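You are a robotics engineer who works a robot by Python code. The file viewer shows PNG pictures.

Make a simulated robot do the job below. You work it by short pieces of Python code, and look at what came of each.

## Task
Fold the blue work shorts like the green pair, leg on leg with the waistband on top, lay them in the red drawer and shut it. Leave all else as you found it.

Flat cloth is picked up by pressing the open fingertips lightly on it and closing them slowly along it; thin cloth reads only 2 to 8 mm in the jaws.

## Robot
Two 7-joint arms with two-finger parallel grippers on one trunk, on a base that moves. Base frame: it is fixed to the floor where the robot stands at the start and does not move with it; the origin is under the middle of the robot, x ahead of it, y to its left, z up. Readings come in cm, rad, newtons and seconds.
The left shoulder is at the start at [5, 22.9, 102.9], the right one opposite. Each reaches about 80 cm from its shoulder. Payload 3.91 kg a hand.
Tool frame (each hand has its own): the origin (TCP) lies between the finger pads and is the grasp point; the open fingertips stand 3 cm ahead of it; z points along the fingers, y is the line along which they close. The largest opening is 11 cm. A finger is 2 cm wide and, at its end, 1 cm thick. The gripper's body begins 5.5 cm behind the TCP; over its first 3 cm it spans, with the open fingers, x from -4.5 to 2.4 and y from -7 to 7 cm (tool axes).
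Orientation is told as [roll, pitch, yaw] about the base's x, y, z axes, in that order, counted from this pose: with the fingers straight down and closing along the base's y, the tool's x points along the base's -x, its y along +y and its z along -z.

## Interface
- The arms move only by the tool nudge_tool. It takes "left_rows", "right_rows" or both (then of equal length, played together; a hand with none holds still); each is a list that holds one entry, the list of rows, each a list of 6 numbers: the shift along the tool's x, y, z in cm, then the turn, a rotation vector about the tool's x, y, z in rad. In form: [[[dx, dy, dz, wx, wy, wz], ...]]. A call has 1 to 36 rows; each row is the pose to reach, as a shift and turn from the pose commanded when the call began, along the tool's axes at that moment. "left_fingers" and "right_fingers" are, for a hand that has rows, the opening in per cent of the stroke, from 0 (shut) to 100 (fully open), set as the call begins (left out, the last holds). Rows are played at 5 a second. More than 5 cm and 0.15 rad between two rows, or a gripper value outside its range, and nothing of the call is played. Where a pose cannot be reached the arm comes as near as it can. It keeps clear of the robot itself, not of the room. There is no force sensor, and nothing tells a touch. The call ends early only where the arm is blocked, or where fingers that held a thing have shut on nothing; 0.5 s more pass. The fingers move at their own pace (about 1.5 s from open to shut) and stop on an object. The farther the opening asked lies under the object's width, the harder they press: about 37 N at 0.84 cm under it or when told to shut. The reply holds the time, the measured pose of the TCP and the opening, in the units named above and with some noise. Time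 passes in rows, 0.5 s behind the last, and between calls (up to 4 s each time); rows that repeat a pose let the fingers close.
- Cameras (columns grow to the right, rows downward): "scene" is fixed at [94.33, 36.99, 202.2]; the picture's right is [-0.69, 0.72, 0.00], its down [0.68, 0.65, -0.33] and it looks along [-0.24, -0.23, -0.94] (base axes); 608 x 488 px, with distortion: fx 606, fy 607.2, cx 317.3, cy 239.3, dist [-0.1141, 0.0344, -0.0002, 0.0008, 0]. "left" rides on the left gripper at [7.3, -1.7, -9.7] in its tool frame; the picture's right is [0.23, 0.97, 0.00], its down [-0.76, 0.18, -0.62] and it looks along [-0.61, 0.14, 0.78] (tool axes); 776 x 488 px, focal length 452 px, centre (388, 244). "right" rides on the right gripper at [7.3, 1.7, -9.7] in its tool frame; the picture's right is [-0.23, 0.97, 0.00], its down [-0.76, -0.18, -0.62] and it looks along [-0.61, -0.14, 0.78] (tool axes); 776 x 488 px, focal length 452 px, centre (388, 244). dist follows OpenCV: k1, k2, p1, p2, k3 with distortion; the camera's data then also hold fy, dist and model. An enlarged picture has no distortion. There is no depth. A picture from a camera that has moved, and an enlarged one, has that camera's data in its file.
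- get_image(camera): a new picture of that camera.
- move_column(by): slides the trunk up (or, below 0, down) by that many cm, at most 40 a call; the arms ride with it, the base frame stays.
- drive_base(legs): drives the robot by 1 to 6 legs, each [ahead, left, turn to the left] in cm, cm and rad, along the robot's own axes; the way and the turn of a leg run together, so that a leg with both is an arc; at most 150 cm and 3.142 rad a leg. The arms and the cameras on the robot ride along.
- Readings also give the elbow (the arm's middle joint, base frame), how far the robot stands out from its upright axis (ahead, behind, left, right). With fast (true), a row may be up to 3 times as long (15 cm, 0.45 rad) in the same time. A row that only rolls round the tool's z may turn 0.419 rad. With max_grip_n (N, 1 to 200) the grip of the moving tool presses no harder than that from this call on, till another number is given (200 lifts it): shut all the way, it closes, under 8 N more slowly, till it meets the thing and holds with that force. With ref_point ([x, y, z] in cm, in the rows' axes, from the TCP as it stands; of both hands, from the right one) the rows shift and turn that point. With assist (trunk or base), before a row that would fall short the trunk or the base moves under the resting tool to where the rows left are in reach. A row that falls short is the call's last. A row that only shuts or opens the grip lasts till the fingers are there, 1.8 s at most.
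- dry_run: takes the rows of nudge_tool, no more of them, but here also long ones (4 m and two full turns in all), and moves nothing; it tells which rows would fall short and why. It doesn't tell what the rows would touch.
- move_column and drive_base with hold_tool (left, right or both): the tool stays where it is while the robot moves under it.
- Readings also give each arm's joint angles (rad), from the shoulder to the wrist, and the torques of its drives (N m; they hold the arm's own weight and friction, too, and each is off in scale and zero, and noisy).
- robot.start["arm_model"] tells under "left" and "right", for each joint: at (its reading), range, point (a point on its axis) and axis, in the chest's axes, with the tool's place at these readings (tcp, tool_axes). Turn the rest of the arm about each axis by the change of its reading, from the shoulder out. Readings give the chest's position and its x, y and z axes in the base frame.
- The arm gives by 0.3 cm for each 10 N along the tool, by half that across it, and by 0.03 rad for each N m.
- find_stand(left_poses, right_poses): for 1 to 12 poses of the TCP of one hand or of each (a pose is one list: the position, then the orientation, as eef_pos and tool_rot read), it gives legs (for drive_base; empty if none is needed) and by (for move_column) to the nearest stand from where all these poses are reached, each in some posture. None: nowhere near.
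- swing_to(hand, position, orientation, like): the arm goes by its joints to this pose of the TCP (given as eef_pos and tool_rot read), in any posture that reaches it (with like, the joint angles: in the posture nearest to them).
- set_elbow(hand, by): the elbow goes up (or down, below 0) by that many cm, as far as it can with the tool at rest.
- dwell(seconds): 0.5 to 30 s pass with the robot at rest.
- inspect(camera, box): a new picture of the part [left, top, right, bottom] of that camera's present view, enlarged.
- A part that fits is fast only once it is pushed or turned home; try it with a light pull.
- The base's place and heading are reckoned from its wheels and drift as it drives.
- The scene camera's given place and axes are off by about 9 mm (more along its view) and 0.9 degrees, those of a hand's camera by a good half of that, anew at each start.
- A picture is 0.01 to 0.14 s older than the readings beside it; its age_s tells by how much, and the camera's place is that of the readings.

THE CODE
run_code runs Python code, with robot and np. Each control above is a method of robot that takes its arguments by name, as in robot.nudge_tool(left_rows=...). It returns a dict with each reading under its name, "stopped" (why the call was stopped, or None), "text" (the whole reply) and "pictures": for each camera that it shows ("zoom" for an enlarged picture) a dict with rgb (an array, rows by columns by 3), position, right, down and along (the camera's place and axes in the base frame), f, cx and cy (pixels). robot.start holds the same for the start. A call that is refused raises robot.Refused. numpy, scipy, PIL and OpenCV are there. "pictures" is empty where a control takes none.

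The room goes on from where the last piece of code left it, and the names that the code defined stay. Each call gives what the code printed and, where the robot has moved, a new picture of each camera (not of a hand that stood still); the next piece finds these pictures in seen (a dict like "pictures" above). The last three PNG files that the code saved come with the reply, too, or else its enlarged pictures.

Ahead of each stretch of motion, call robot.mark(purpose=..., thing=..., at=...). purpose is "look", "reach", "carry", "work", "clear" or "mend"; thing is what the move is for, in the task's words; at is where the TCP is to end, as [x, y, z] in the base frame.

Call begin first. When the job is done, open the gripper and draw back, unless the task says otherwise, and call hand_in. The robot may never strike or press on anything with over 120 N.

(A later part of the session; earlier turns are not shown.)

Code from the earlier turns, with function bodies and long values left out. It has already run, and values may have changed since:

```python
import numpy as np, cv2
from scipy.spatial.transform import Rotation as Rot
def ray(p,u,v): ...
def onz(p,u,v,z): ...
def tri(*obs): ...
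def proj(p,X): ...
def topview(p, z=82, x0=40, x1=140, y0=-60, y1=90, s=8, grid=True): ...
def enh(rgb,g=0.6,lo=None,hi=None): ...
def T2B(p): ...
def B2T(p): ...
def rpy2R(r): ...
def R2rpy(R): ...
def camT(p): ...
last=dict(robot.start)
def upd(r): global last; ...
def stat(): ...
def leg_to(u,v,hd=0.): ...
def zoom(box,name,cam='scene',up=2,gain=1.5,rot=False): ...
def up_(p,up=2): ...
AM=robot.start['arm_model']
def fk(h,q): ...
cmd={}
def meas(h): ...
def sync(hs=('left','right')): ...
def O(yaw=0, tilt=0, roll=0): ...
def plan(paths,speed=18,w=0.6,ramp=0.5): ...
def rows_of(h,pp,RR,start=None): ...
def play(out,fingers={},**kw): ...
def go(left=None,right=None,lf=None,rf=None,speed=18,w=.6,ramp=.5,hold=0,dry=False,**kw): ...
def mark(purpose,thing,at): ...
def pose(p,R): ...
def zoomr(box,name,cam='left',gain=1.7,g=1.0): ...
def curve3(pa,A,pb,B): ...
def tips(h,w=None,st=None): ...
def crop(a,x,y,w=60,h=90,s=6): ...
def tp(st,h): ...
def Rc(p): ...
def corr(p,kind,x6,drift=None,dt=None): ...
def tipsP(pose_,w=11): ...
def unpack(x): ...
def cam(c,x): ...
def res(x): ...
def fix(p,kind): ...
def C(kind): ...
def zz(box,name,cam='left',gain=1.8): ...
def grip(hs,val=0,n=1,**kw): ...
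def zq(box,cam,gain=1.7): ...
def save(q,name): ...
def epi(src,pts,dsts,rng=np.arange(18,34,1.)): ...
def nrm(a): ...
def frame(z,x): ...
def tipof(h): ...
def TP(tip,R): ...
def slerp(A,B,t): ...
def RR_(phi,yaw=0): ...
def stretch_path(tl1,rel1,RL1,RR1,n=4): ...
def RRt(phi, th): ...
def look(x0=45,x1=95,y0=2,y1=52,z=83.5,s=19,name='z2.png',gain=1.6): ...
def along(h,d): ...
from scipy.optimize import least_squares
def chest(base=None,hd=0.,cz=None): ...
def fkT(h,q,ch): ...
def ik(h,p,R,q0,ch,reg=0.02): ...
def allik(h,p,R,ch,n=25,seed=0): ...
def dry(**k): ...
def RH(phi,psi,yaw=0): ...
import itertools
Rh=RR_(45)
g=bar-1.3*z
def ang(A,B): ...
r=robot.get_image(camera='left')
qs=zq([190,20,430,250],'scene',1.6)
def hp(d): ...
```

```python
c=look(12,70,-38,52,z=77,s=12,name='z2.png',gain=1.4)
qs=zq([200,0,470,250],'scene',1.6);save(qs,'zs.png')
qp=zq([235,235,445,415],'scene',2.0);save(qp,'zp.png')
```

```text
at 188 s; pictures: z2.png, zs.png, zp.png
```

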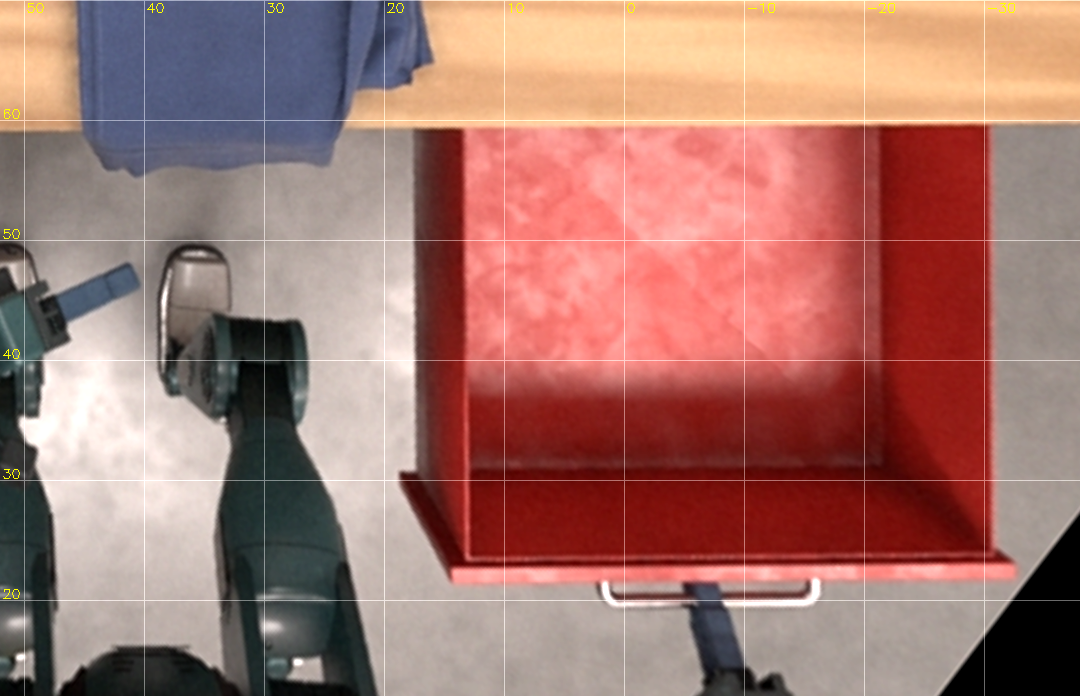

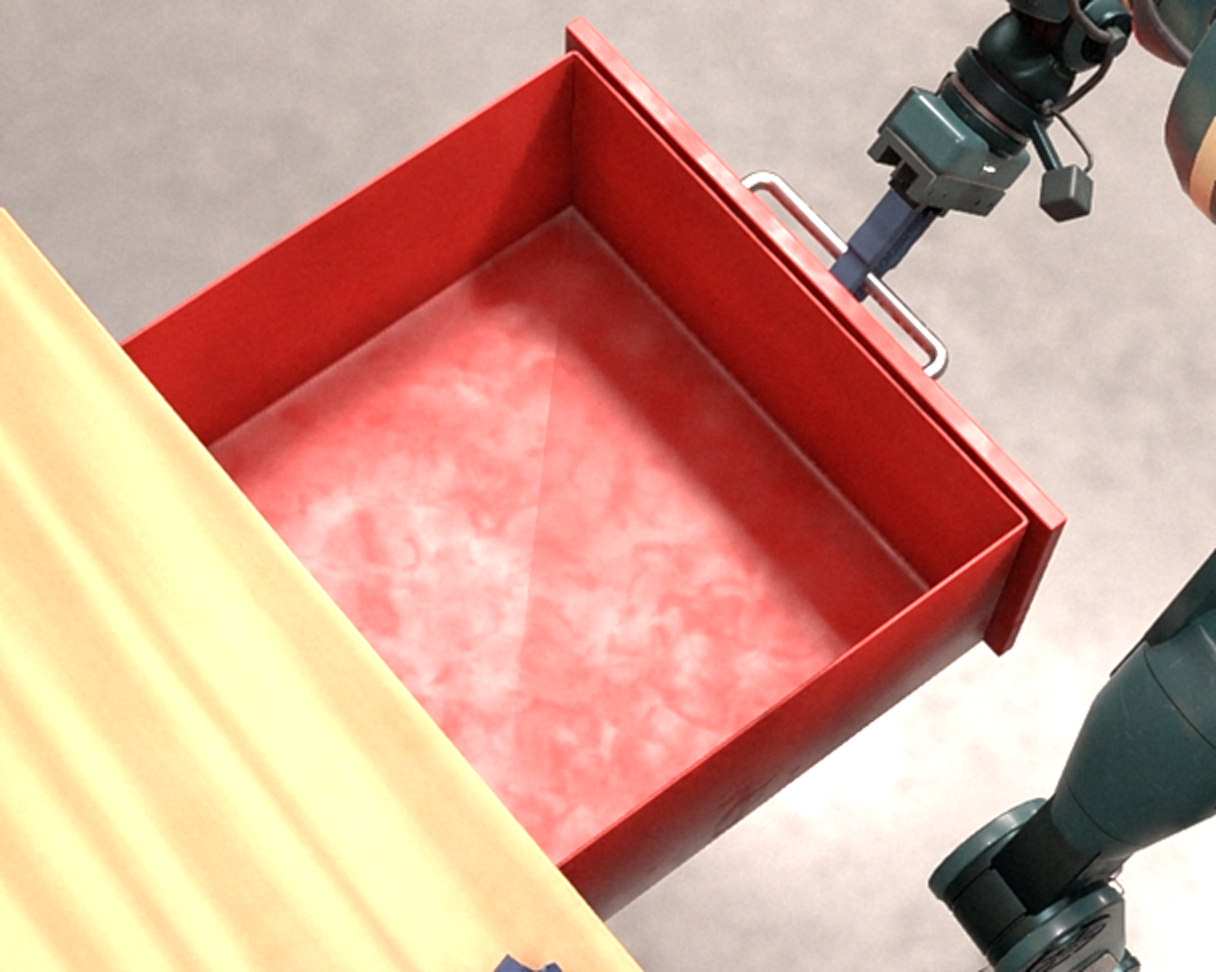

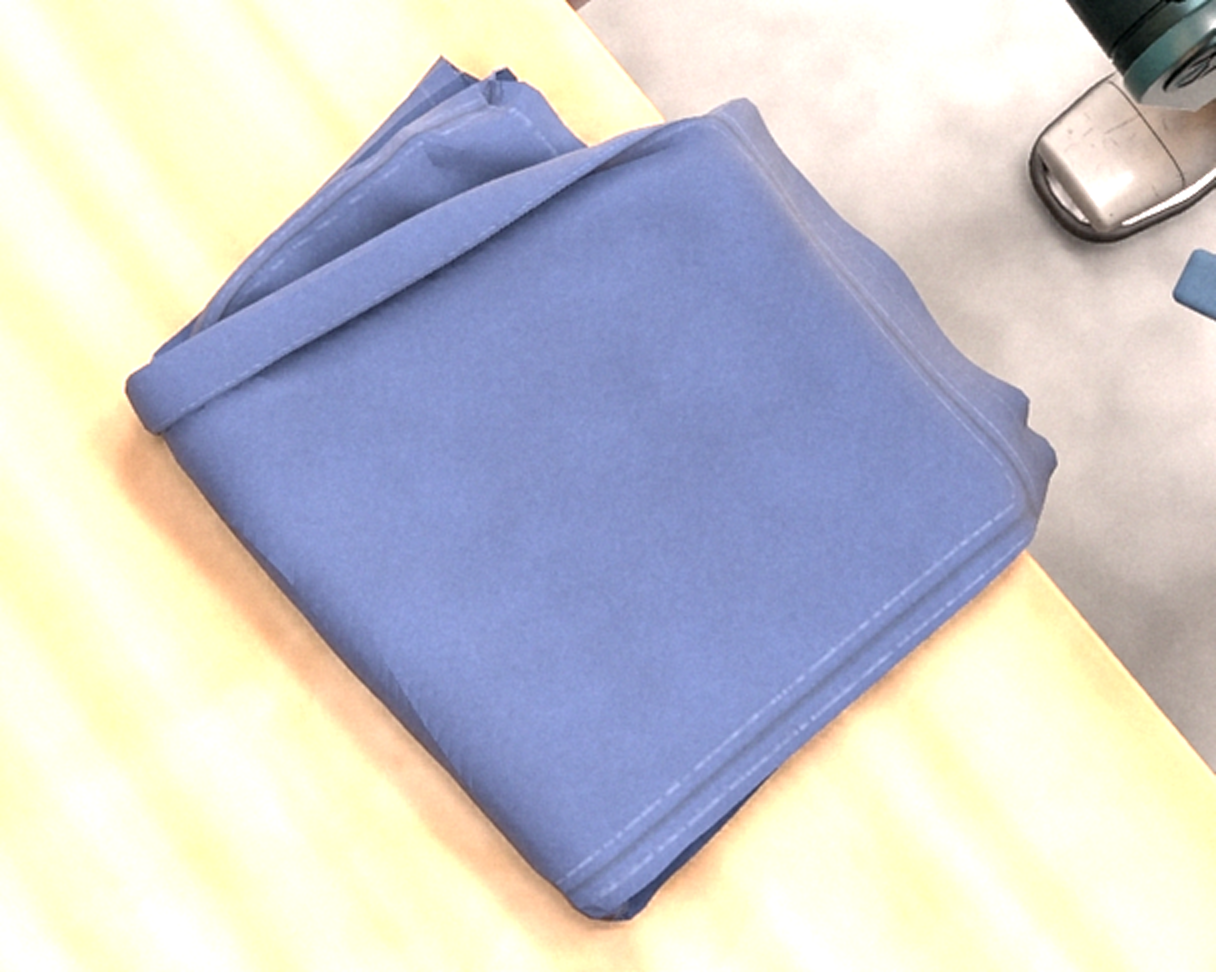

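```python
Ry_=lambda a:Rot.from_euler('y',a,degrees=True).as_matrix()
Rz_=lambda a:Rot.from_euler('z',a,degrees=True).as_matrix()
def LH(phi,psi,yaw=0):
    p=np.radians(phi);return Rz_(yaw)@frame([np.sin(p),0,-np.cos(p)],[0,-1,0])@Ry_(psi)
GAM=3.5
RpR=RH(-8,10,GAM);RpL=LH(-8,10,GAM)
tR=np.array([81.6,24.3,82.33]);tL=np.array([80.25,42.7,82.33])
sh=np.array([-8.4,0,0])
sync(['left']);pr,Qr=cmd['right'];pl,Ql=cmd['left']
up7=np.array([0,0,7.])
print(RpR[:,2],RpL[:,2],RpL[:,0])
for a1,b1,a2,b2 in itertools.product((30,15),(0,-10,10),(5,-5),(0,-15,10)):
    pathR=[(pr-5*Qr[:,2]+[0,0,.5],Qr),(np.array([26,-8,88.]),RH(a1,b1)),(np.array([52,2,94.]),RH(a2,b2)),TP(tR+sh+up7,RpR),TP(tR+sh,RpR),TP(tR+sh+[-23,0,24],RH(0,10))]
    print(a1,b1,a2,b2,dry(right=pathR,speed=25,w=.7)[:150])
pathL=[(np.array([53,47,94.]),slerp(Ql,RpL,.35)),TP(tL+sh+up7,RpL),TP(tL+sh,RpL),TP(tL+sh+[-23,0,24],LH(0,10))]
print(dry(left=pathL))
```

```text
[-0.15  0.16 -0.98] [-0.13 -0.18 -0.98] [ 0.08 -0.98  0.17]
30 0 5 0 right hand would fall short: row 14, 15, 16, 17, 18, 19, 20, 21, 22, 23, 24, 25, 26, 27, 28, 29, 30, 31, 32, 33, 34, 35, 36 (row 14: joint 2 at its en
30 0 5 -15 right hand would fall short: row 14, 15, 16, 17, 18, 19, 20, 21, 22, 23, 24, 25, 26, 27, 28, 29, 30, 31, 32, 33, 34, 35, 36 (row 14: joint 2, 7 at its
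30 0 5 10 right hand would fall short: row 20, 21, 22, 23, 24, 25, 26, 27, 28, 29, 30, 31, 32 (row 20: joint 1, 2 at its end (1 is at the shoulder); short by 1.
30 0 -5 0 right hand would fall short: row 19, 20, 21, 22, 23, 24, 25, 26, 27, 28, 29, 30, 31, 32 (row 19: joint 1, 2 at its end (1 is at the shoulder); short b
30 0 -5 -15 right hand would fall short: row 13, 14, 15, 16, 17, 18, 19, 20, 21, 22, 23, 24, 25, 26, 27, 28, 29, 30, 31, 32, 33, 34, 35, 36 (row 13: joint 2, 7 at
30 0 -5 10 right hand would fall short: row 20, 21, 22, 23, 24, 25, 26, 27, 28, 29, 30, 31, 32 (row 20: joint 1, 2 at its end (1 is at the shoulder); short by 3.
30 -10 5 0 right hand would fall short: row 14, 15, 16, 17, 18, 19, 20, 21, 22, 23, 24, 25, 26, 27, 28, 29, 30, 31, 32, 33, 34, 35, 36 (row 14: joint 2, 7 at its
30 -10 5 -15 right hand would fall short: row 14, 15, 16, 17, 18, 19, 20, 21, 22, 23, 24, 25, 26, 27, 28, 29, 30, 31, 32, 33, 34, 35, 36 (row 14: joint 2, 7 at its
30 -10 5 10 right hand would fall short: row 20, 21, 22, 23, 24, 25, 26, 27, 28, 29, 30, 31, 32 (row 20: joint 1, 2 at its end (1 is at the shoulder); short by 1.
30 -10 -5 0 right hand would fall short: row 13, 14, 15, 16, 17, 18, 19, 20, 21, 22, 23, 24, 25, 26, 27, 28, 29, 30, 31, 32, 33, 34, 35, 36 (row 13: joint 2, 7 at
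30 -10 -5 -15 right hand would fall short: row 13, 14, 15, 16, 17, 18, 19, 20, 21, 22, 23, 24, 25, 26, 27, 28, 29, 30, 31, 32, 33, 34, 35, 36 (row 13: joint 2, 7 at
30 -10 -5 10 right hand would fall short: row 20, 21, 22, 23, 24, 25, 26, 27, 28, 29, 30, 31, 32 (row 20: joint 1, 2 at its end (1 is at the shoulder); short by 3.
30 10 5 0 right hand would fall short: row 20, 21, 22, 23, 24, 25, 26, 27, 28, 29, 30, 31, 32 (row 20: joint 1, 2 at its end (1 is at the shoulder); short by 2.
30 10 5 -15 right hand would fall short: row 14, 15, 16, 17, 18, 19, 20, 21, 22, 23, 24, 25, 26, 27, 28, 29, 30, 31, 32, 33, 34, 35, 36 (row 14: joint 2, 7 at its
30 10 5 10 right hand would fall short: row 15, 16, 17, 18, 19, 20, 21, 22, 23, 24, 25, 26, 27, 28, 29, 30, 31, 32, 33, 34, 35, 36 (row 15: joint 2, 5 at its end
30 10 -5 0 every row is in reach
30 10 -5 -15 right hand would fall short: row 13, 14, 15, 16, 17, 18, 19, 20, 21, 22, 23, 24, 25, 26, 27, 28, 29, 30, 31, 32, 33, 34, 35, 36 (row 13: joint 2, 7 at
30 10 -5 10 right hand would fall short: row 14, 15, 16, 17, 18, 19, 20, 21, 22, 23, 24, 25, 26, 27, 28, 29, 30, 31, 32, 33, 34, 35, 36 (row 14: joint 2, 5 at its
15 0 5 0 right hand would fall short: row 14, 15, 16, 17, 18, 19, 20, 21, 22, 23, 24, 25, 26, 27, 28, 29, 30, 31, 32, 33, 34, 35, 36 (row 14: joint 2, 7 at its
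15 0 5 -15 right hand would fall short: row 14, 15, 16, 17, 18, 19, 20, 21, 22, 23, 24, 25, 26, 27, 28, 29, 30, 31, 32, 33, 34, 35, 36 (row 14: joint 2, 7 at its
15 0 5 10 right hand would fall short: row 20, 21, 22, 23, 24, 25, 26, 27, 28, 29, 30, 31, 32, 33 (row 20: joint 1, 2 at its end (1 is at the shoulder); short b
15 0 -5 0 right hand would fall short: row 20, 21, 22, 23, 24, 25, 26, 27, 28, 29, 30, 31, 32, 33 (row 20: joint 1, 2 at its end (1 is at the shoulder); short b
15 0 -5 -15 right hand would fall short: row 13, 14, 15, 16, 17, 18, 19, 20, 21, 22, 23, 24, 25, 26, 27, 28, 29, 30, 31, 32, 33, 34, 35, 36 (row 13: joint 2, 7 at
15 0 -5 10 right hand would fall short: row 20, 21, 22, 23, 24, 25, 26, 27, 28, 29, 30, 31, 32, 33 (row 20: joint 1, 2 at its end (1 is at the shoulder); short b
15 -10 5 0 right hand would fall short: row 14, 15, 16, 17, 18, 19, 20, 21, 22, 23, 24, 25, 26, 27, 28, 29, 30, 31, 32, 33, 34, 35, 36 (row 14: joint 2, 7 at its
15 -10 5 -15 right hand would fall short: row 14, 15, 16, 17, 18, 19, 20, 21, 22, 23, 24, 25, 26, 27, 28, 29, 30, 31, 32, 33, 34, 35, 36 (row 14: joint 2, 7 at its
15 -10 5 10 right hand would fall short: row 21, 22, 23, 24, 25, 26, 27, 28, 29, 30, 31, 32 (row 21: joint 1, 2 at its end (1 is at the shoulder); short by 4.6 cm
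15 -10 -5 0 right hand would fall short: row 13, 14, 15, 16, 17, 18, 19, 20, 21, 22, 23, 24, 25, 26, 27, 28, 29, 30, 31, 32, 33, 34, 35, 36 (row 13: joint 2, 7 at
15 -10 -5 -15 right hand would fall short: row 13, 14, 15, 16, 17, 18, 19, 20, 21, 22, 23, 24, 25, 26, 27, 28, 29, 30, 31, 32, 33, 34, 35, 36 (row 13: joint 2, 7 at
15 -10 -5 10 right hand would fall short: row 20, 21, 22, 23, 24, 25, 26, 27, 28, 29, 30, 31, 32 (row 20: joint 1, 2 at its end (1 is at the shoulder); short by 0.
15 10 5 0 right hand would fall short: row 14, 15, 16, 17, 18, 19, 20, 21, 22, 23, 24, 25, 26, 27, 28, 29, 30, 31, 32, 33, 34, 35, 36 (row 14: joint 2 at its en
15 10 5 -15 every row is in reach
15 10 5 10 right hand would fall short: row 15, 16, 17, 18, 19, 20, 21, 22, 23, 24, 25, 26, 27, 28, 29, 30, 31, 32, 33, 34, 35, 36 (row 15: joint 2, 5 at its end
15 10 -5 0 right hand would fall short: row 13, 14, 15, 16, 17, 18, 19, 20, 21, 22, 23, 24, 25, 26, 27, 28, 29, 30, 31, 32, 33, 34, 35, 36 (row 13: joint 2, 5 at
15 10 -5 -15 every row is in reach
15 10 -5 10 right hand would fall short: row 14, 15, 16, 17, 18, 19, 20, 21, 22, 23, 24, 25, 26, 27, 28, 29, 30, 31, 32, 33, 34, 35, 36 (row 14: joint 2, 5 at its
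left hand would fall short: row 9, 10, 11, 12, 13, 14, 15, 16, 17, 18, 19, 20, 21, 22, 23, 24, 25, 26, 27, 28, 29, 30, 31, 32, 33, 34, 35, 36 (row 9: joint 3, 7 at its end (1 is at the shoulder); short by 0.7 cm and 0.035 rad; another posture of the arm reaches the last pose; with assist the robot looks for a place from which the rows are in reach)
at 188 s; pictures: scene
```

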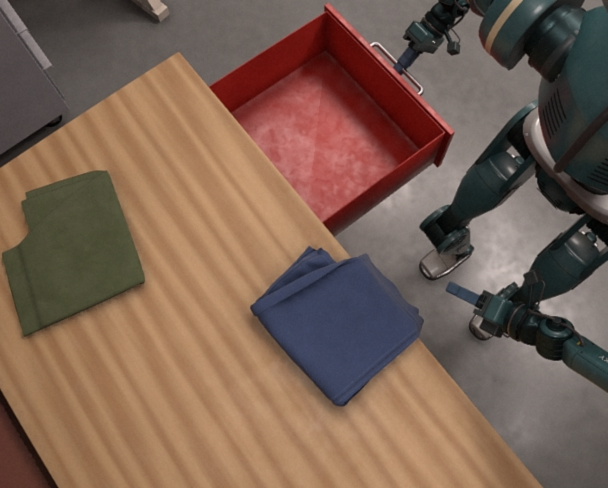

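```python
ch=chest()
for h,(p,R) in (('right',TP(tR+sh+up7,RpR)),('left',TP(tL+sh+up7,RpL))):
    print(h,np.array(last[h+'_joint angles']))
    for q in sorted(allik(h,p,R,ch,n=24),key=lambda q:q[2]):
        print(q,'elb',fkT(h,q,ch)[2][3])
print(AM['left']['range'])
```

```text
right [ 0.05  1.34 -2.19  1.6  -1.39 -1.39 -1.8 ]
[ 1.41  0.37 -1.64  0.9  -1.39  1.42 -1.12] elb [ 50.13   7.44 116.8 ]
[ 1.37  0.37 -1.56  0.9  -1.45  1.45 -1.12] elb [ 49.96   7.41 115.98]
[ 1.29  0.37 -1.38  0.9  -1.61  1.53 -1.12] elb [ 49.57   7.59 114.05]
[ 1.27  0.36 -1.31  0.9  -1.67  1.55 -1.12] elb [ 49.43   7.74 113.38]
[ 1.21  0.34 -1.18  0.9  -1.77  1.61 -1.13] elb [ 49.14   8.15 112.09]
[ 1.19  0.33 -1.13  0.89  1.32 -1.63  2.01] elb [ 49.04   8.38 111.6 ]
[ 1.18  0.33 -1.11  0.9  -1.84  1.64 -1.13] elb [ 48.98   8.46 111.37]
[ 1.17  0.32 -1.07  0.9  -1.88  1.66 -1.14] elb [ 48.87   8.68 110.93]
[ 1.08  0.26 -0.83  0.89  1.04 -1.75  1.96] elb [ 48.34  10.21 108.76]
[ 0.98  0.13 -0.44  0.9  -2.49  1.88 -1.3 ] elb [ 47.56  13.78 106.09]
[ 0.97  0.11 -0.4   0.9  -2.53  1.89 -1.32] elb [ 47.49  14.21 105.9 ]
[ 0.93 -0.09  0.03  0.89  0.11 -1.97  1.62] elb [ 46.97  19.45 105.07]
[ 0.94 -0.15  0.17  0.89 -0.06 -1.97  1.54] elb [ 46.9   21.24 105.34]
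[ 0.99 -0.29  0.5   0.9   2.7   1.93 -1.76] elb [ 46.94  24.92 106.88]
[ 1.06 -0.38  0.75  0.9   2.45  1.87 -1.86] elb [ 47.15  27.12 108.71]
[ 1.06 -0.38  0.75  0.89 -0.7  -1.87  1.28] elb [ 47.16  27.11 108.74]
left [ 1.33  0.83 -2.25  2.07 -0.94 -0.15 -2.37]
[ 1.39  0.14 -1.63  0.86 -1.43  1.37 -0.81] elb [ 51.33  64.93 116.19]
[ 1.34  0.14 -1.51  0.86 -1.54  1.42 -0.8 ] elb [ 51.07  64.93 114.91]
[ 1.34  0.14 -1.51  0.86 -1.54  1.42 -0.8 ] elb [ 51.06  64.93 114.87]
[ 1.33  0.14 -1.48  0.86 -1.57  1.44 -0.8 ] elb [ 50.98  64.9  114.51]
[ 1.27  0.13 -1.35  0.86  1.45 -1.5   2.34] elb [ 50.62  64.67 113.11]
[ 1.24  0.12 -1.27  0.86 -1.76  1.53 -0.81] elb [ 50.4   64.45 112.33]
[ 1.18  0.1  -1.13  0.86 -1.9   1.59 -0.83] elb [ 49.92  63.85 110.87]
[ 1.13  0.07 -0.99  0.86 -2.03  1.65 -0.85] elb [ 49.43  63.06 109.57]
[ 1.12  0.06 -0.95  0.86  1.07 -1.66  2.28] elb [ 49.27  62.78 109.19]
[ 1.06  0.   -0.77  0.86 -2.26  1.73 -0.91] elb [ 48.57  61.41 107.77]
[ 1.02 -0.04 -0.65  0.86 -2.38  1.77 -0.95] elb [ 48.09  60.33 106.99]
[ 1.01 -0.06 -0.59  0.86  0.7  -1.79  2.18] elb [ 47.85  59.75 106.65]
[ 0.93 -0.38  0.16  0.86 -0.15 -1.88  1.83] elb [ 45.28  51.38 106.18]
[ 0.93 -0.38  0.16  0.86 -0.15 -1.88  1.83] elb [ 45.28  51.38 106.18]
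[[-1.15192, 2.96706], [-0.40143, 2.56563], [-2.56563, 2.56563], [0.03491, 2.51327], [-2.86234, 2.86234], [-2.00713, 2.00713], [-3.00197, 3.00197]]
at 188 s; pictures: none, as the robot has not moved
```

```python
qR0=np.array(last['right_joint angles']);qL0=np.array(last['left_joint angles'])
qRt=ik('right',*TP(tR+sh+up7,RpR),np.array([1.37,.37,-1.56,.9,-1.45,1.45,-1.12]),ch,reg=.003)[0]
qLt=ik('left',*TP(tL+sh+up7,RpL),np.array([1.39,.14,-1.63,.86,-1.43,1.37,-.81]),ch,reg=.003)[0]
ret=(pr-5*Qr[:,2]+[0,0,1.],Qr)
qR1=ik('right',*ret,qR0,ch,reg=.003)[0]
def jl(h,qa,qb,n=8,show=True):
    P=[]
    for s in np.linspace(0,1,n+1)[1:]:
        p,R,pts=fkT(h,qa+(qb-qa)*s,ch);P.append((p,R))
        if show: print('   ',p,'z',R[:,2],'x',R[:,0])
    return P
PR=jl('right',qR1,qRt);print(dry(right=[ret]+PR))
PL=jl('left',qL0,qLt);print(dry(left=PL))
```

```text
[20.82 -4.34 70.13] z [ 0.63  0.14 -0.76] x [-0.04  0.99  0.15]
    [29.67  0.3  63.87] z [ 0.54  0.25 -0.8 ] x [-0.08  0.96  0.25]
    [39.6   4.87 60.9 ] z [ 0.44  0.32 -0.84] x [-0.1   0.94  0.31]
    [49.67  9.23 61.37] z [ 0.33  0.35 -0.88] x [-0.11  0.94  0.34]
    [58.91 13.34 65.2 ] z [ 0.22  0.34 -0.91] x [-0.1   0.94  0.33]
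    [66.41 17.19 72.05] z [ 0.1   0.31 -0.95] x [-0.08  0.95  0.3 ]
    [71.46 20.71 81.31] z [-0.02  0.25 -0.97] x [-0.05  0.97  0.25]
    [73.64 23.81 92.26] z [-0.15  0.16 -0.98] x [-0.04  0.98  0.17]
every row is in reach
    [52.06 44.05 85.86] z [ 0.11 -0.8  -0.59] x [-0.83 -0.4   0.38]
    [55.73 43.2  85.26] z [ 0.05 -0.75 -0.66] x [-0.79 -0.43  0.42]
    [59.52 42.6  85.25] z [ 0.02 -0.67 -0.74] x [-0.73 -0.51  0.45]
    [63.22 42.26 85.84] z [-0.   -0.59 -0.81] x [-0.64 -0.62  0.45]
    [66.56 42.19 86.96] z [-0.02 -0.49 -0.87] x [-0.51 -0.75  0.43]
    [69.31 42.35 88.51] z [-0.04 -0.38 -0.92] x [-0.34 -0.86  0.37]
    [71.24 42.73 90.32] z [-0.07 -0.28 -0.96] x [-0.14 -0.95  0.29]
    [72.23 43.25 92.26] z [-0.13 -0.18 -0.98] x [ 0.08 -0.98  0.17]
every row is in reach
at 188 s; pictures: scene
```

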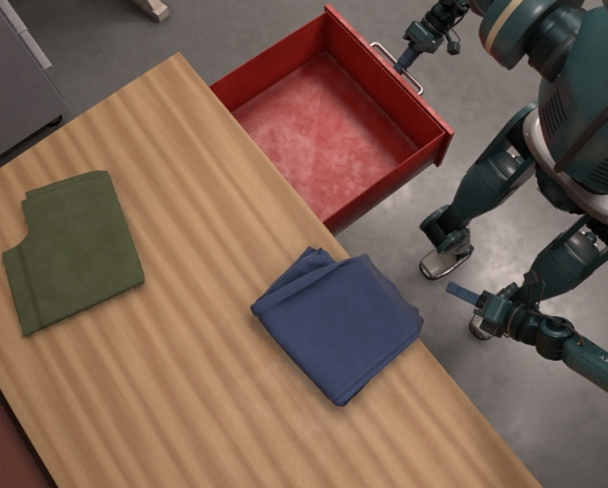

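```python
def posik(h,p,qref,ch,wts=np.array([1,1,1,1,3,3,3.])):
    rg=np.array(AM[h]['range'])
    f=lambda q:np.r_[(fkT(h,q,ch)[0]-p),.3*wts*(q-qref)]
    return least_squares(f,np.clip(qref,rg[:,0]+.11,rg[:,1]-.11),bounds=(rg[:,0]+.1,rg[:,1]-.1)).x
def guided(h,qa,qb,pts,ss,show=True):
    P=[]
    for p,s in zip(pts,ss):
        q=posik(h,np.array(p,float),qa+(qb-qa)*s,ch);pp,R,J=fkT(h,q,ch);P.append((np.array(p,float),R))
        if show: print('   ',pp,'z',R[:,2],'x',R[:,0],'q',q,'elb',J[3])
    return P
endR=TP(tR+sh+up7,RpR);endL=TP(tL+sh+up7,RpL)
PR=guided('right',qR1,qRt,[(20,-8,86),(33,-7,89),(46,-2,91),(57,6,92.5),(67,16,93)],[.12,.3,.5,.68,.86])
tailR=[TP(tR+sh,RpR),TP(tR+sh+[-23,0,24],RH(0,10))]
print(dry(right=[ret]+PR+[endR]+tailR,speed=25,w=.7))
PL=guided('left',qL0,qLt,[(50.5,45,88.5),(53,44.6,90),(56.5,44.2,91.3),(60.5,44,92),(64.5,43.7,92.4),(68.5,43.5,92.4)],[.12,.27,.42,.57,.72,.87])
tailL=[TP(tL+sh,RpL),TP(tL+sh+[-23,0,24],LH(0,10))]
print(dry(left=PL+[endL]+tailL,speed=25,w=.7))
print(dry(left=PL+[endL]+tailL,right=[ret]+PR+[endR]+tailR,speed=25,w=.7))
```

```text
[20. -8. 86.] z [ 0.66 -0.08 -0.75] x [0.22 0.97 0.09] q [ 0.13  1.79 -2.16  2.07 -1.48 -1.18 -1.72] elb [ 19.21 -13.79 126.84]
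    [33. -7. 89.] z [ 0.71  0.03 -0.71] x [0.2  0.95 0.23] q [ 0.45  2.01 -1.94  2.21 -1.48 -0.65 -1.59] elb [ 15.34 -12.04 131.85]
    [46. -2. 91.] z [ 0.64  0.26 -0.72] x [0.04 0.93 0.37] q [ 0.82  1.9  -1.71  2.17 -1.45 -0.03 -1.46] elb [ 14.9  -13.17 127.21]
    [57.   6.  92.5] z [ 0.42  0.45 -0.79] x [-0.12  0.89  0.44] q [ 1.12  1.52 -1.6   1.98 -1.43  0.54 -1.34] elb [ 24.3  -14.02 120.2 ]
    [67. 16. 93.] z [ 0.08  0.36 -0.93] x [-0.2   0.92  0.33] q [ 1.35  0.92 -1.61  1.54 -1.43  1.09 -1.21] elb [ 40.86  -6.6  117.33]
every row is in reach
    [50.5 45.  88.5] z [ 0.12 -0.82 -0.56] x [-0.83 -0.39  0.4 ] q [ 1.38  0.83 -2.17  2.03 -1.    0.03 -2.18] elb [ 42.24  84.49 116.36]
    [53.  44.6 90. ] z [ 0.02 -0.78 -0.62] x [-0.79 -0.4   0.47] q [ 1.42  0.79 -2.08  1.95 -1.07  0.27 -1.94] elb [ 43.38  83.54 117.33]
    [56.5 44.2 91.3] z [-0.03 -0.7  -0.72] x [-0.73 -0.47  0.49] q [ 1.45  0.72 -1.98  1.83 -1.14  0.5  -1.71] elb [ 45.11  81.67 118.08]
    [60.5 44.  92. ] z [-0.06 -0.58 -0.82] x [-0.64 -0.61  0.48] q [ 1.47  0.61 -1.89  1.67 -1.21  0.73 -1.48] elb [ 47.09  78.9  118.37]
    [64.5 43.7 92.4] z [-0.08 -0.43 -0.9 ] x [-0.48 -0.77  0.41] q [ 1.46  0.48 -1.8   1.47 -1.28  0.97 -1.24] elb [ 49.02  75.21 118.13]
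    [68.5 43.5 92.4] z [-0.1  -0.28 -0.95] x [-0.24 -0.92  0.3 ] q [ 1.43  0.32 -1.72  1.2  -1.35  1.2  -1.01] elb [ 50.57  70.5  117.26]
every row is in reach
every row is in reach
at 188 s; pictures: scene
```

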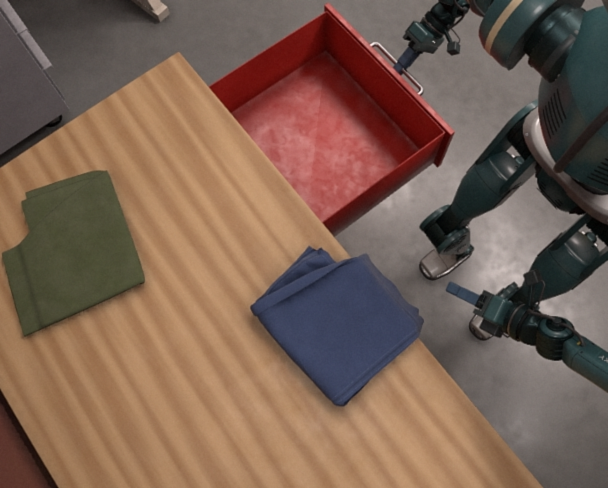

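```python
mark('clear','red drawer handle',ret[0])
grip(['right'],28)
go(right=[ret],speed=14,ramp=.3)
mark('reach','blue work shorts',TP(tR,RpR)[0])
t=dry(left=PL+[endL],right=PR+[(endR[0]*.5+PR[-1][0]*.5,slerp(PR[-1][1],endR[1],.5)),endR],speed=24,w=.65);print(t)
if 'every row' in t:
    ok=go(left=PL+[endL],right=PR+[(endR[0]*.5+PR[-1][0]*.5,slerp(PR[-1][1],endR[1],.5)),endR],lf=49,rf=49,speed=24,w=.65);stat()
    if ok:
        b=B2T([*last['robot x, y, heading'][:2],0])
        upd(robot.drive_base(legs=[[8.4,0,0]]));sync();stat()
```

```text
grip [('right', 3.07)] None
right at [13.83 -8.82 79.3 ] err [-0.02 -0.06  0.05] aerr 0.005 w 3.07
every row is in reach
left at [72.17 43.16 92.26] err [-0.06 -0.09  0.  ] aerr 0.006 w 5.39
right at [73.66 23.82 92.23] err [ 0.01  0.02 -0.03] aerr 0.004 w 5.37
left T [72.17 43.16 92.26] rpy [0.14 0.17 1.65] w 5.39 elb [ 51.88  62.65 122.1 ] q [1.613, 0.056, -2.183, 0.852, -0.867, 1.155, -0.916]
right T [73.66 23.82 92.23] rpy [-0.14  0.17 -1.53] w 5.37 elb [ 49.26   8.1  112.39] q [1.223, 0.342, -1.213, 0.887, -1.754, 1.597, -1.129]
base T [16.07 39.68] -0.001 chest z 121.93 stopped None t 194.8 [66.0, 30.0, 30.0, 38.0]
left T [80.61 43.3  92.23] rpy [0.14 0.17 1.65] w 5.39 elb [ 60.25  62.83 122.11] q [1.614, 0.056, -2.183, 0.855, -0.867, 1.152, -0.916]
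right T [82.1  23.99 92.22] rpy [-0.14  0.17 -1.53] w 5.37 elb [ 57.71   8.22 112.4 ] q [1.222, 0.344, -1.211, 0.892, -1.754, 1.595, -1.127]
base T [24.27 39.77] 0.004 chest z 121.93 stopped None t 196.2 [66.0, 30.0, 30.0, 38.0]
at 196 s; pictures: scene, right, left
```

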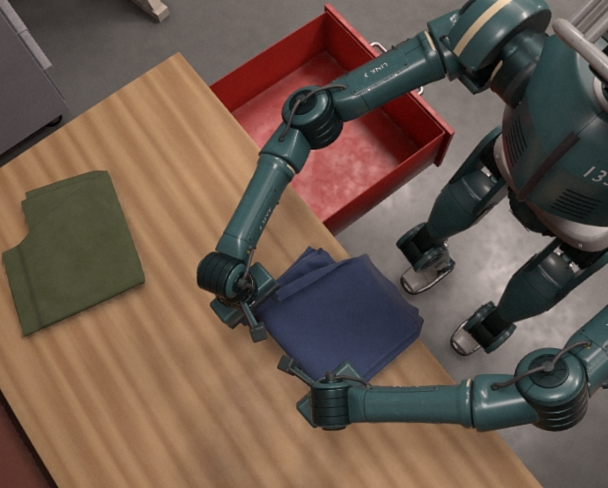

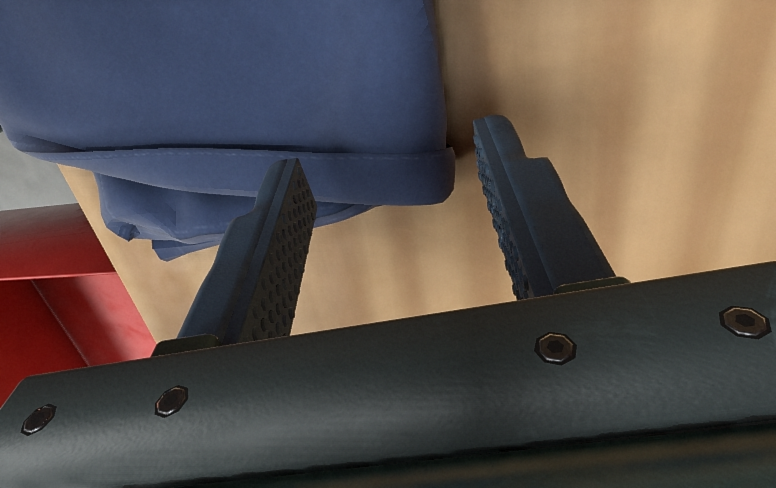

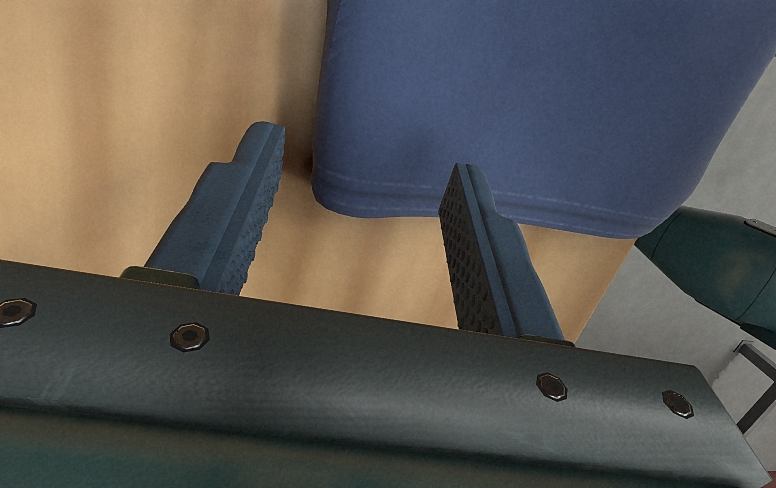

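```python
cr=C('right');cl=C('left')
print(qp['f'],qp['cx'],qp['im'].shape)
print('strip at nose',tri((cr,453,149),(qp,160,432)))
print('right corner',tri((cr,449,198),(qp,128,385)))
print('left corner',tri((cl,314,192),(qp,590,912)))
for z in (82.5,83.2,84):
    print(z,'R',[onz(cr,*p,z) for p in ((436,10),(443,80),(447,140))],'L',[onz(cl,*p,z) for p in ((329,5),(318,90),(312,170))])
def drawtips(c,t,R,w,name):
    im=np.clip(c['rgb'].astype(float)*1.5,0,255).astype(np.uint8).copy()
    for s in (-1,1):
        P=[t+R[:,1]*s*(w/2+b)+R[:,0]*a for a,b in ((-1,0),(1,0),(1,1),(-1,1))]
        cv2.polylines(im,[proj(c,P).round().astype(np.int32)],True,(255,255,0),1)
    save(im,name)
drawtips(cr,tR,RpR,5.38,'a.png');drawtips(cl,tL,RpL,5.38,'b.png')
```

```text
3234.8 484.8 (972, 1216, 3)
strip at nose (array([82.96, 22.69, 82.69]), [0.13323993347000007, 0.13323993346998392])
right corner (array([82.82, 20.96, 84.25]), [0.018057225149942954, 0.018057225149937475])
left corner (array([80.95, 45.86, 84.45]), [0.0088044412730383, 0.008804441273042883])
82.5 R [array([82.9 , 28.31, 82.5 ]), array([82.91, 25.64, 82.5 ]), array([82.83, 23.02, 82.5 ])] L [array([81.76, 38.58, 82.5 ]), array([81.5 , 41.92, 82.5 ]), array([81.01, 45.6 , 82.5 ])]
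83.2 R [array([82.96, 28.35, 83.2 ]), array([82.97, 25.77, 83.2 ]), array([82.9 , 23.25, 83.2 ])] L [array([81.81, 38.56, 83.2 ]), array([81.56, 41.79, 83.2 ]), array([81.09, 45.34, 83.2 ])]
84 R [array([83.03, 28.4 , 84.  ]), array([83.05, 25.92, 84.  ]), array([82.98, 23.5 , 84.  ])] L [array([81.88, 38.54, 84.  ]), array([81.63, 41.63, 84.  ]), array([81.18, 45.04, 84.  ])]
at 196 s; pictures: a.png, b.png
```

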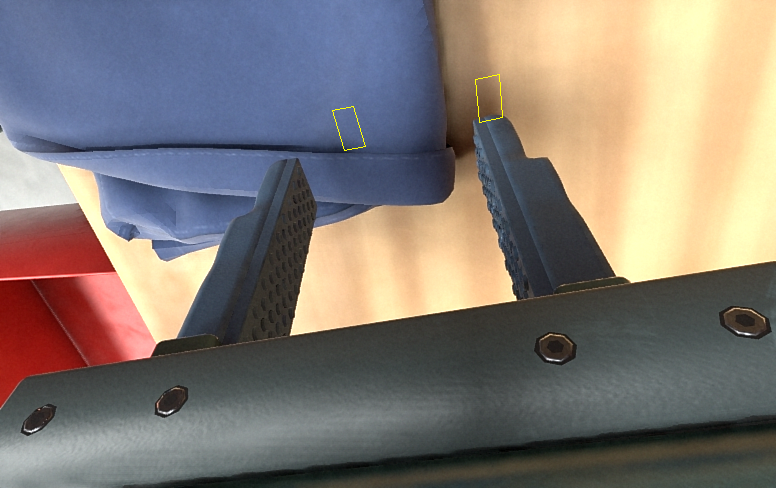

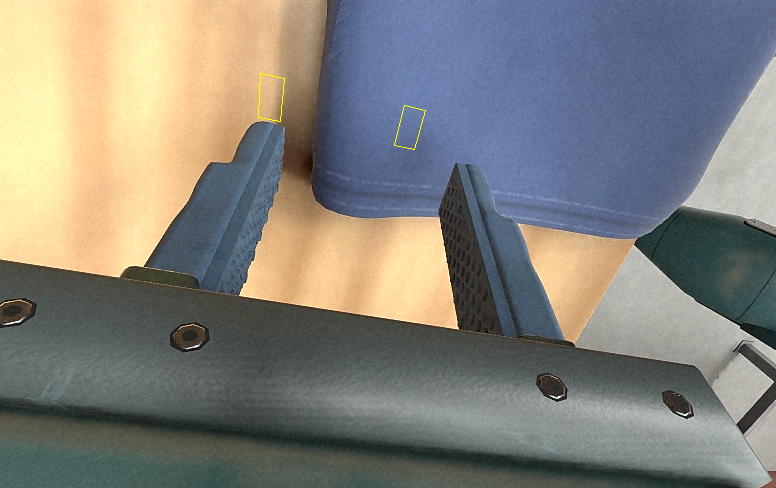

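```python
tR=np.array([81.6,24.5,82.35]);tL=np.array([80.2,42.7,82.35])
go(left=[TP(tL+[0,0,2.5],RpL),TP(tL,RpL)],right=[TP(tR+[0,0,2.5],RpR),TP(tR,RpR)],speed=[10,5]);stat()
print(last['left_joint torques'],last['right_joint torques'])
```

```text
left at [80.55 43.21 85.34] err [-0.02 -0.03  0.06] aerr 0.005 w 5.39
right at [82.06 23.95 85.48] err [ 0.02 -0.06  0.2 ] aerr 0.008 w 5.39
left T [80.55 43.21 85.34] rpy [0.14 0.17 1.65] w 5.39 elb [ 59.85  60.75 116.79] q [1.442, -0.01, -2.187, 0.672, -0.899, 1.112, -0.997]
right T [82.06 23.95 85.48] rpy [-0.14  0.17 -1.53] w 5.39 elb [ 57.39  10.48 110.  ] q [1.147, 0.269, -1.244, 0.719, -1.778, 1.471, -1.232]
base T [24.32 39.77] 0.004 chest z 121.94 stopped None t 198.0 [66.0, 30.0, 30.0, 36.0]
[18.82, -0.27, 3.52, -1.9, 0.11, 0.18, 0.16] [18.54, -1.2, 3.27, 0.66, 0.04, -0.21, -0.1]
at 198 s; pictures: scene, right, left
```

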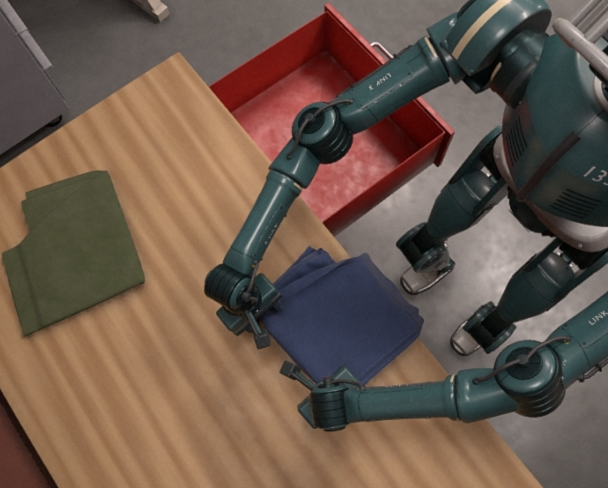

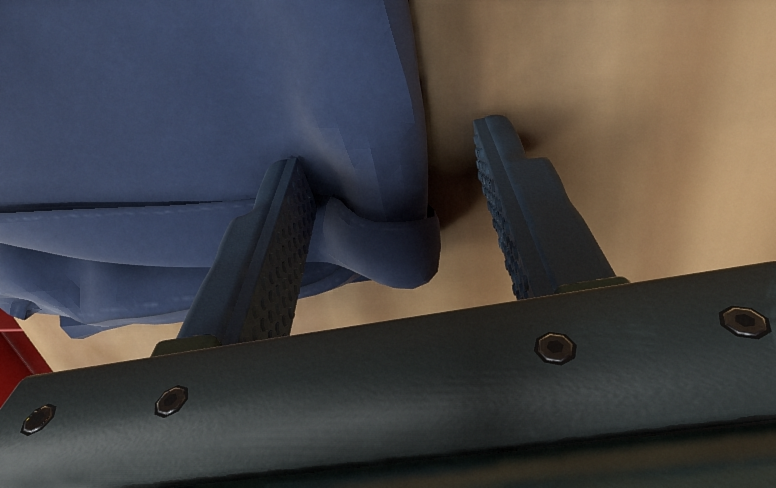

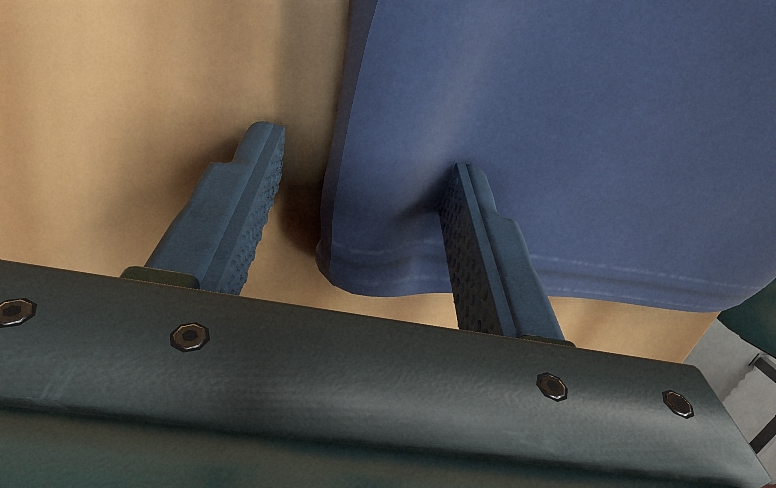

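```python
nR=-RpR[:,1];nL=RpL[:,1];print(nR,nL)
def shiftclose(d,val,dz=0.):
    out={}
    for h,n_ in (('left',nL),('right',nR)):
        p,Q=cmd[h];e=n_*d+np.array([0,0,dz]);out[h]=(np.array([p+e,p+e]),np.array([Q,Q]))
    return play(out,{'left':val,'right':val})
shiftclose(1.15,28,dz=-.1)
```

```text
[-0.99 -0.06  0.14] [-0.99 -0.06  0.14]
left at [79.46 43.17 85.46] err [ 0.02 -0.    0.12] aerr 0.004 w 3.1
right at [80.98 23.88 85.63] err [ 0.08 -0.05  0.29] aerr 0.004 w 3.13
at 199 s; pictures: scene, right, left
```

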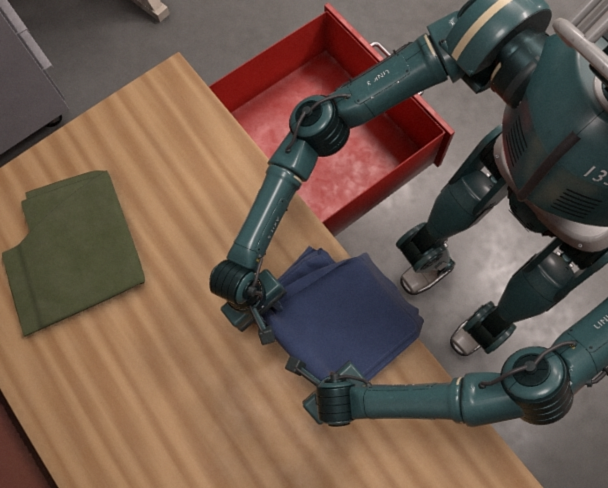

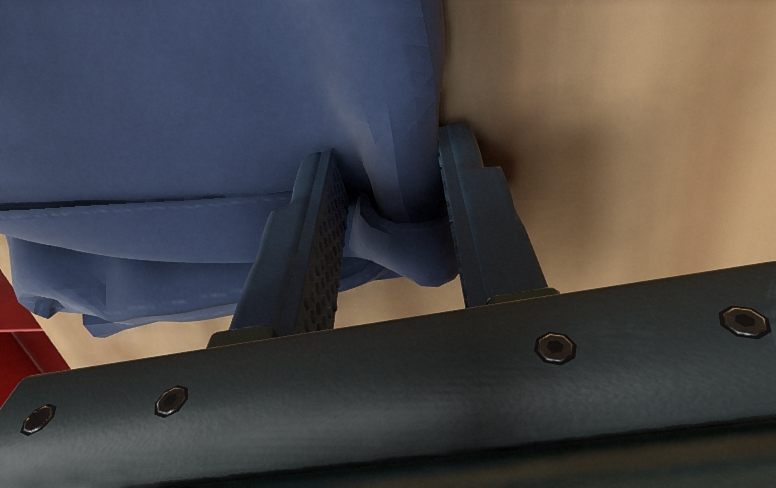

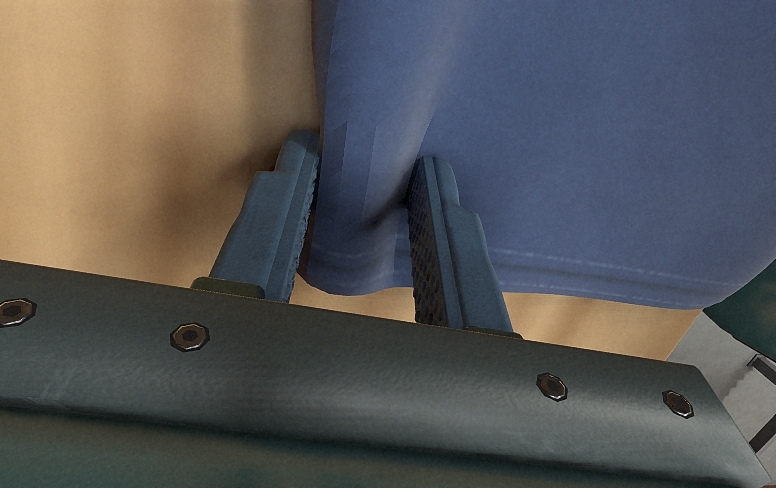

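```python
shiftclose(1.05,0,dz=0.)
grip(['left','right'],0)
a=zq([230,60,570,330],'right',1.9);save(a,'a.png')
b=zq([230,60,570,330],'left',1.9);save(b,'b.png')
```

```text
left at [78.4  43.12 85.84] err [0.   0.01 0.36] aerr 0.005 w 0.93
right at [79.99 23.92 86.11] err [0.12 0.05 0.63] aerr 0.009 w 0.87
grip [('left', 0.93), ('right', 0.87)] None
at 201 s; pictures: scene, right, left, a.png, b.png
```

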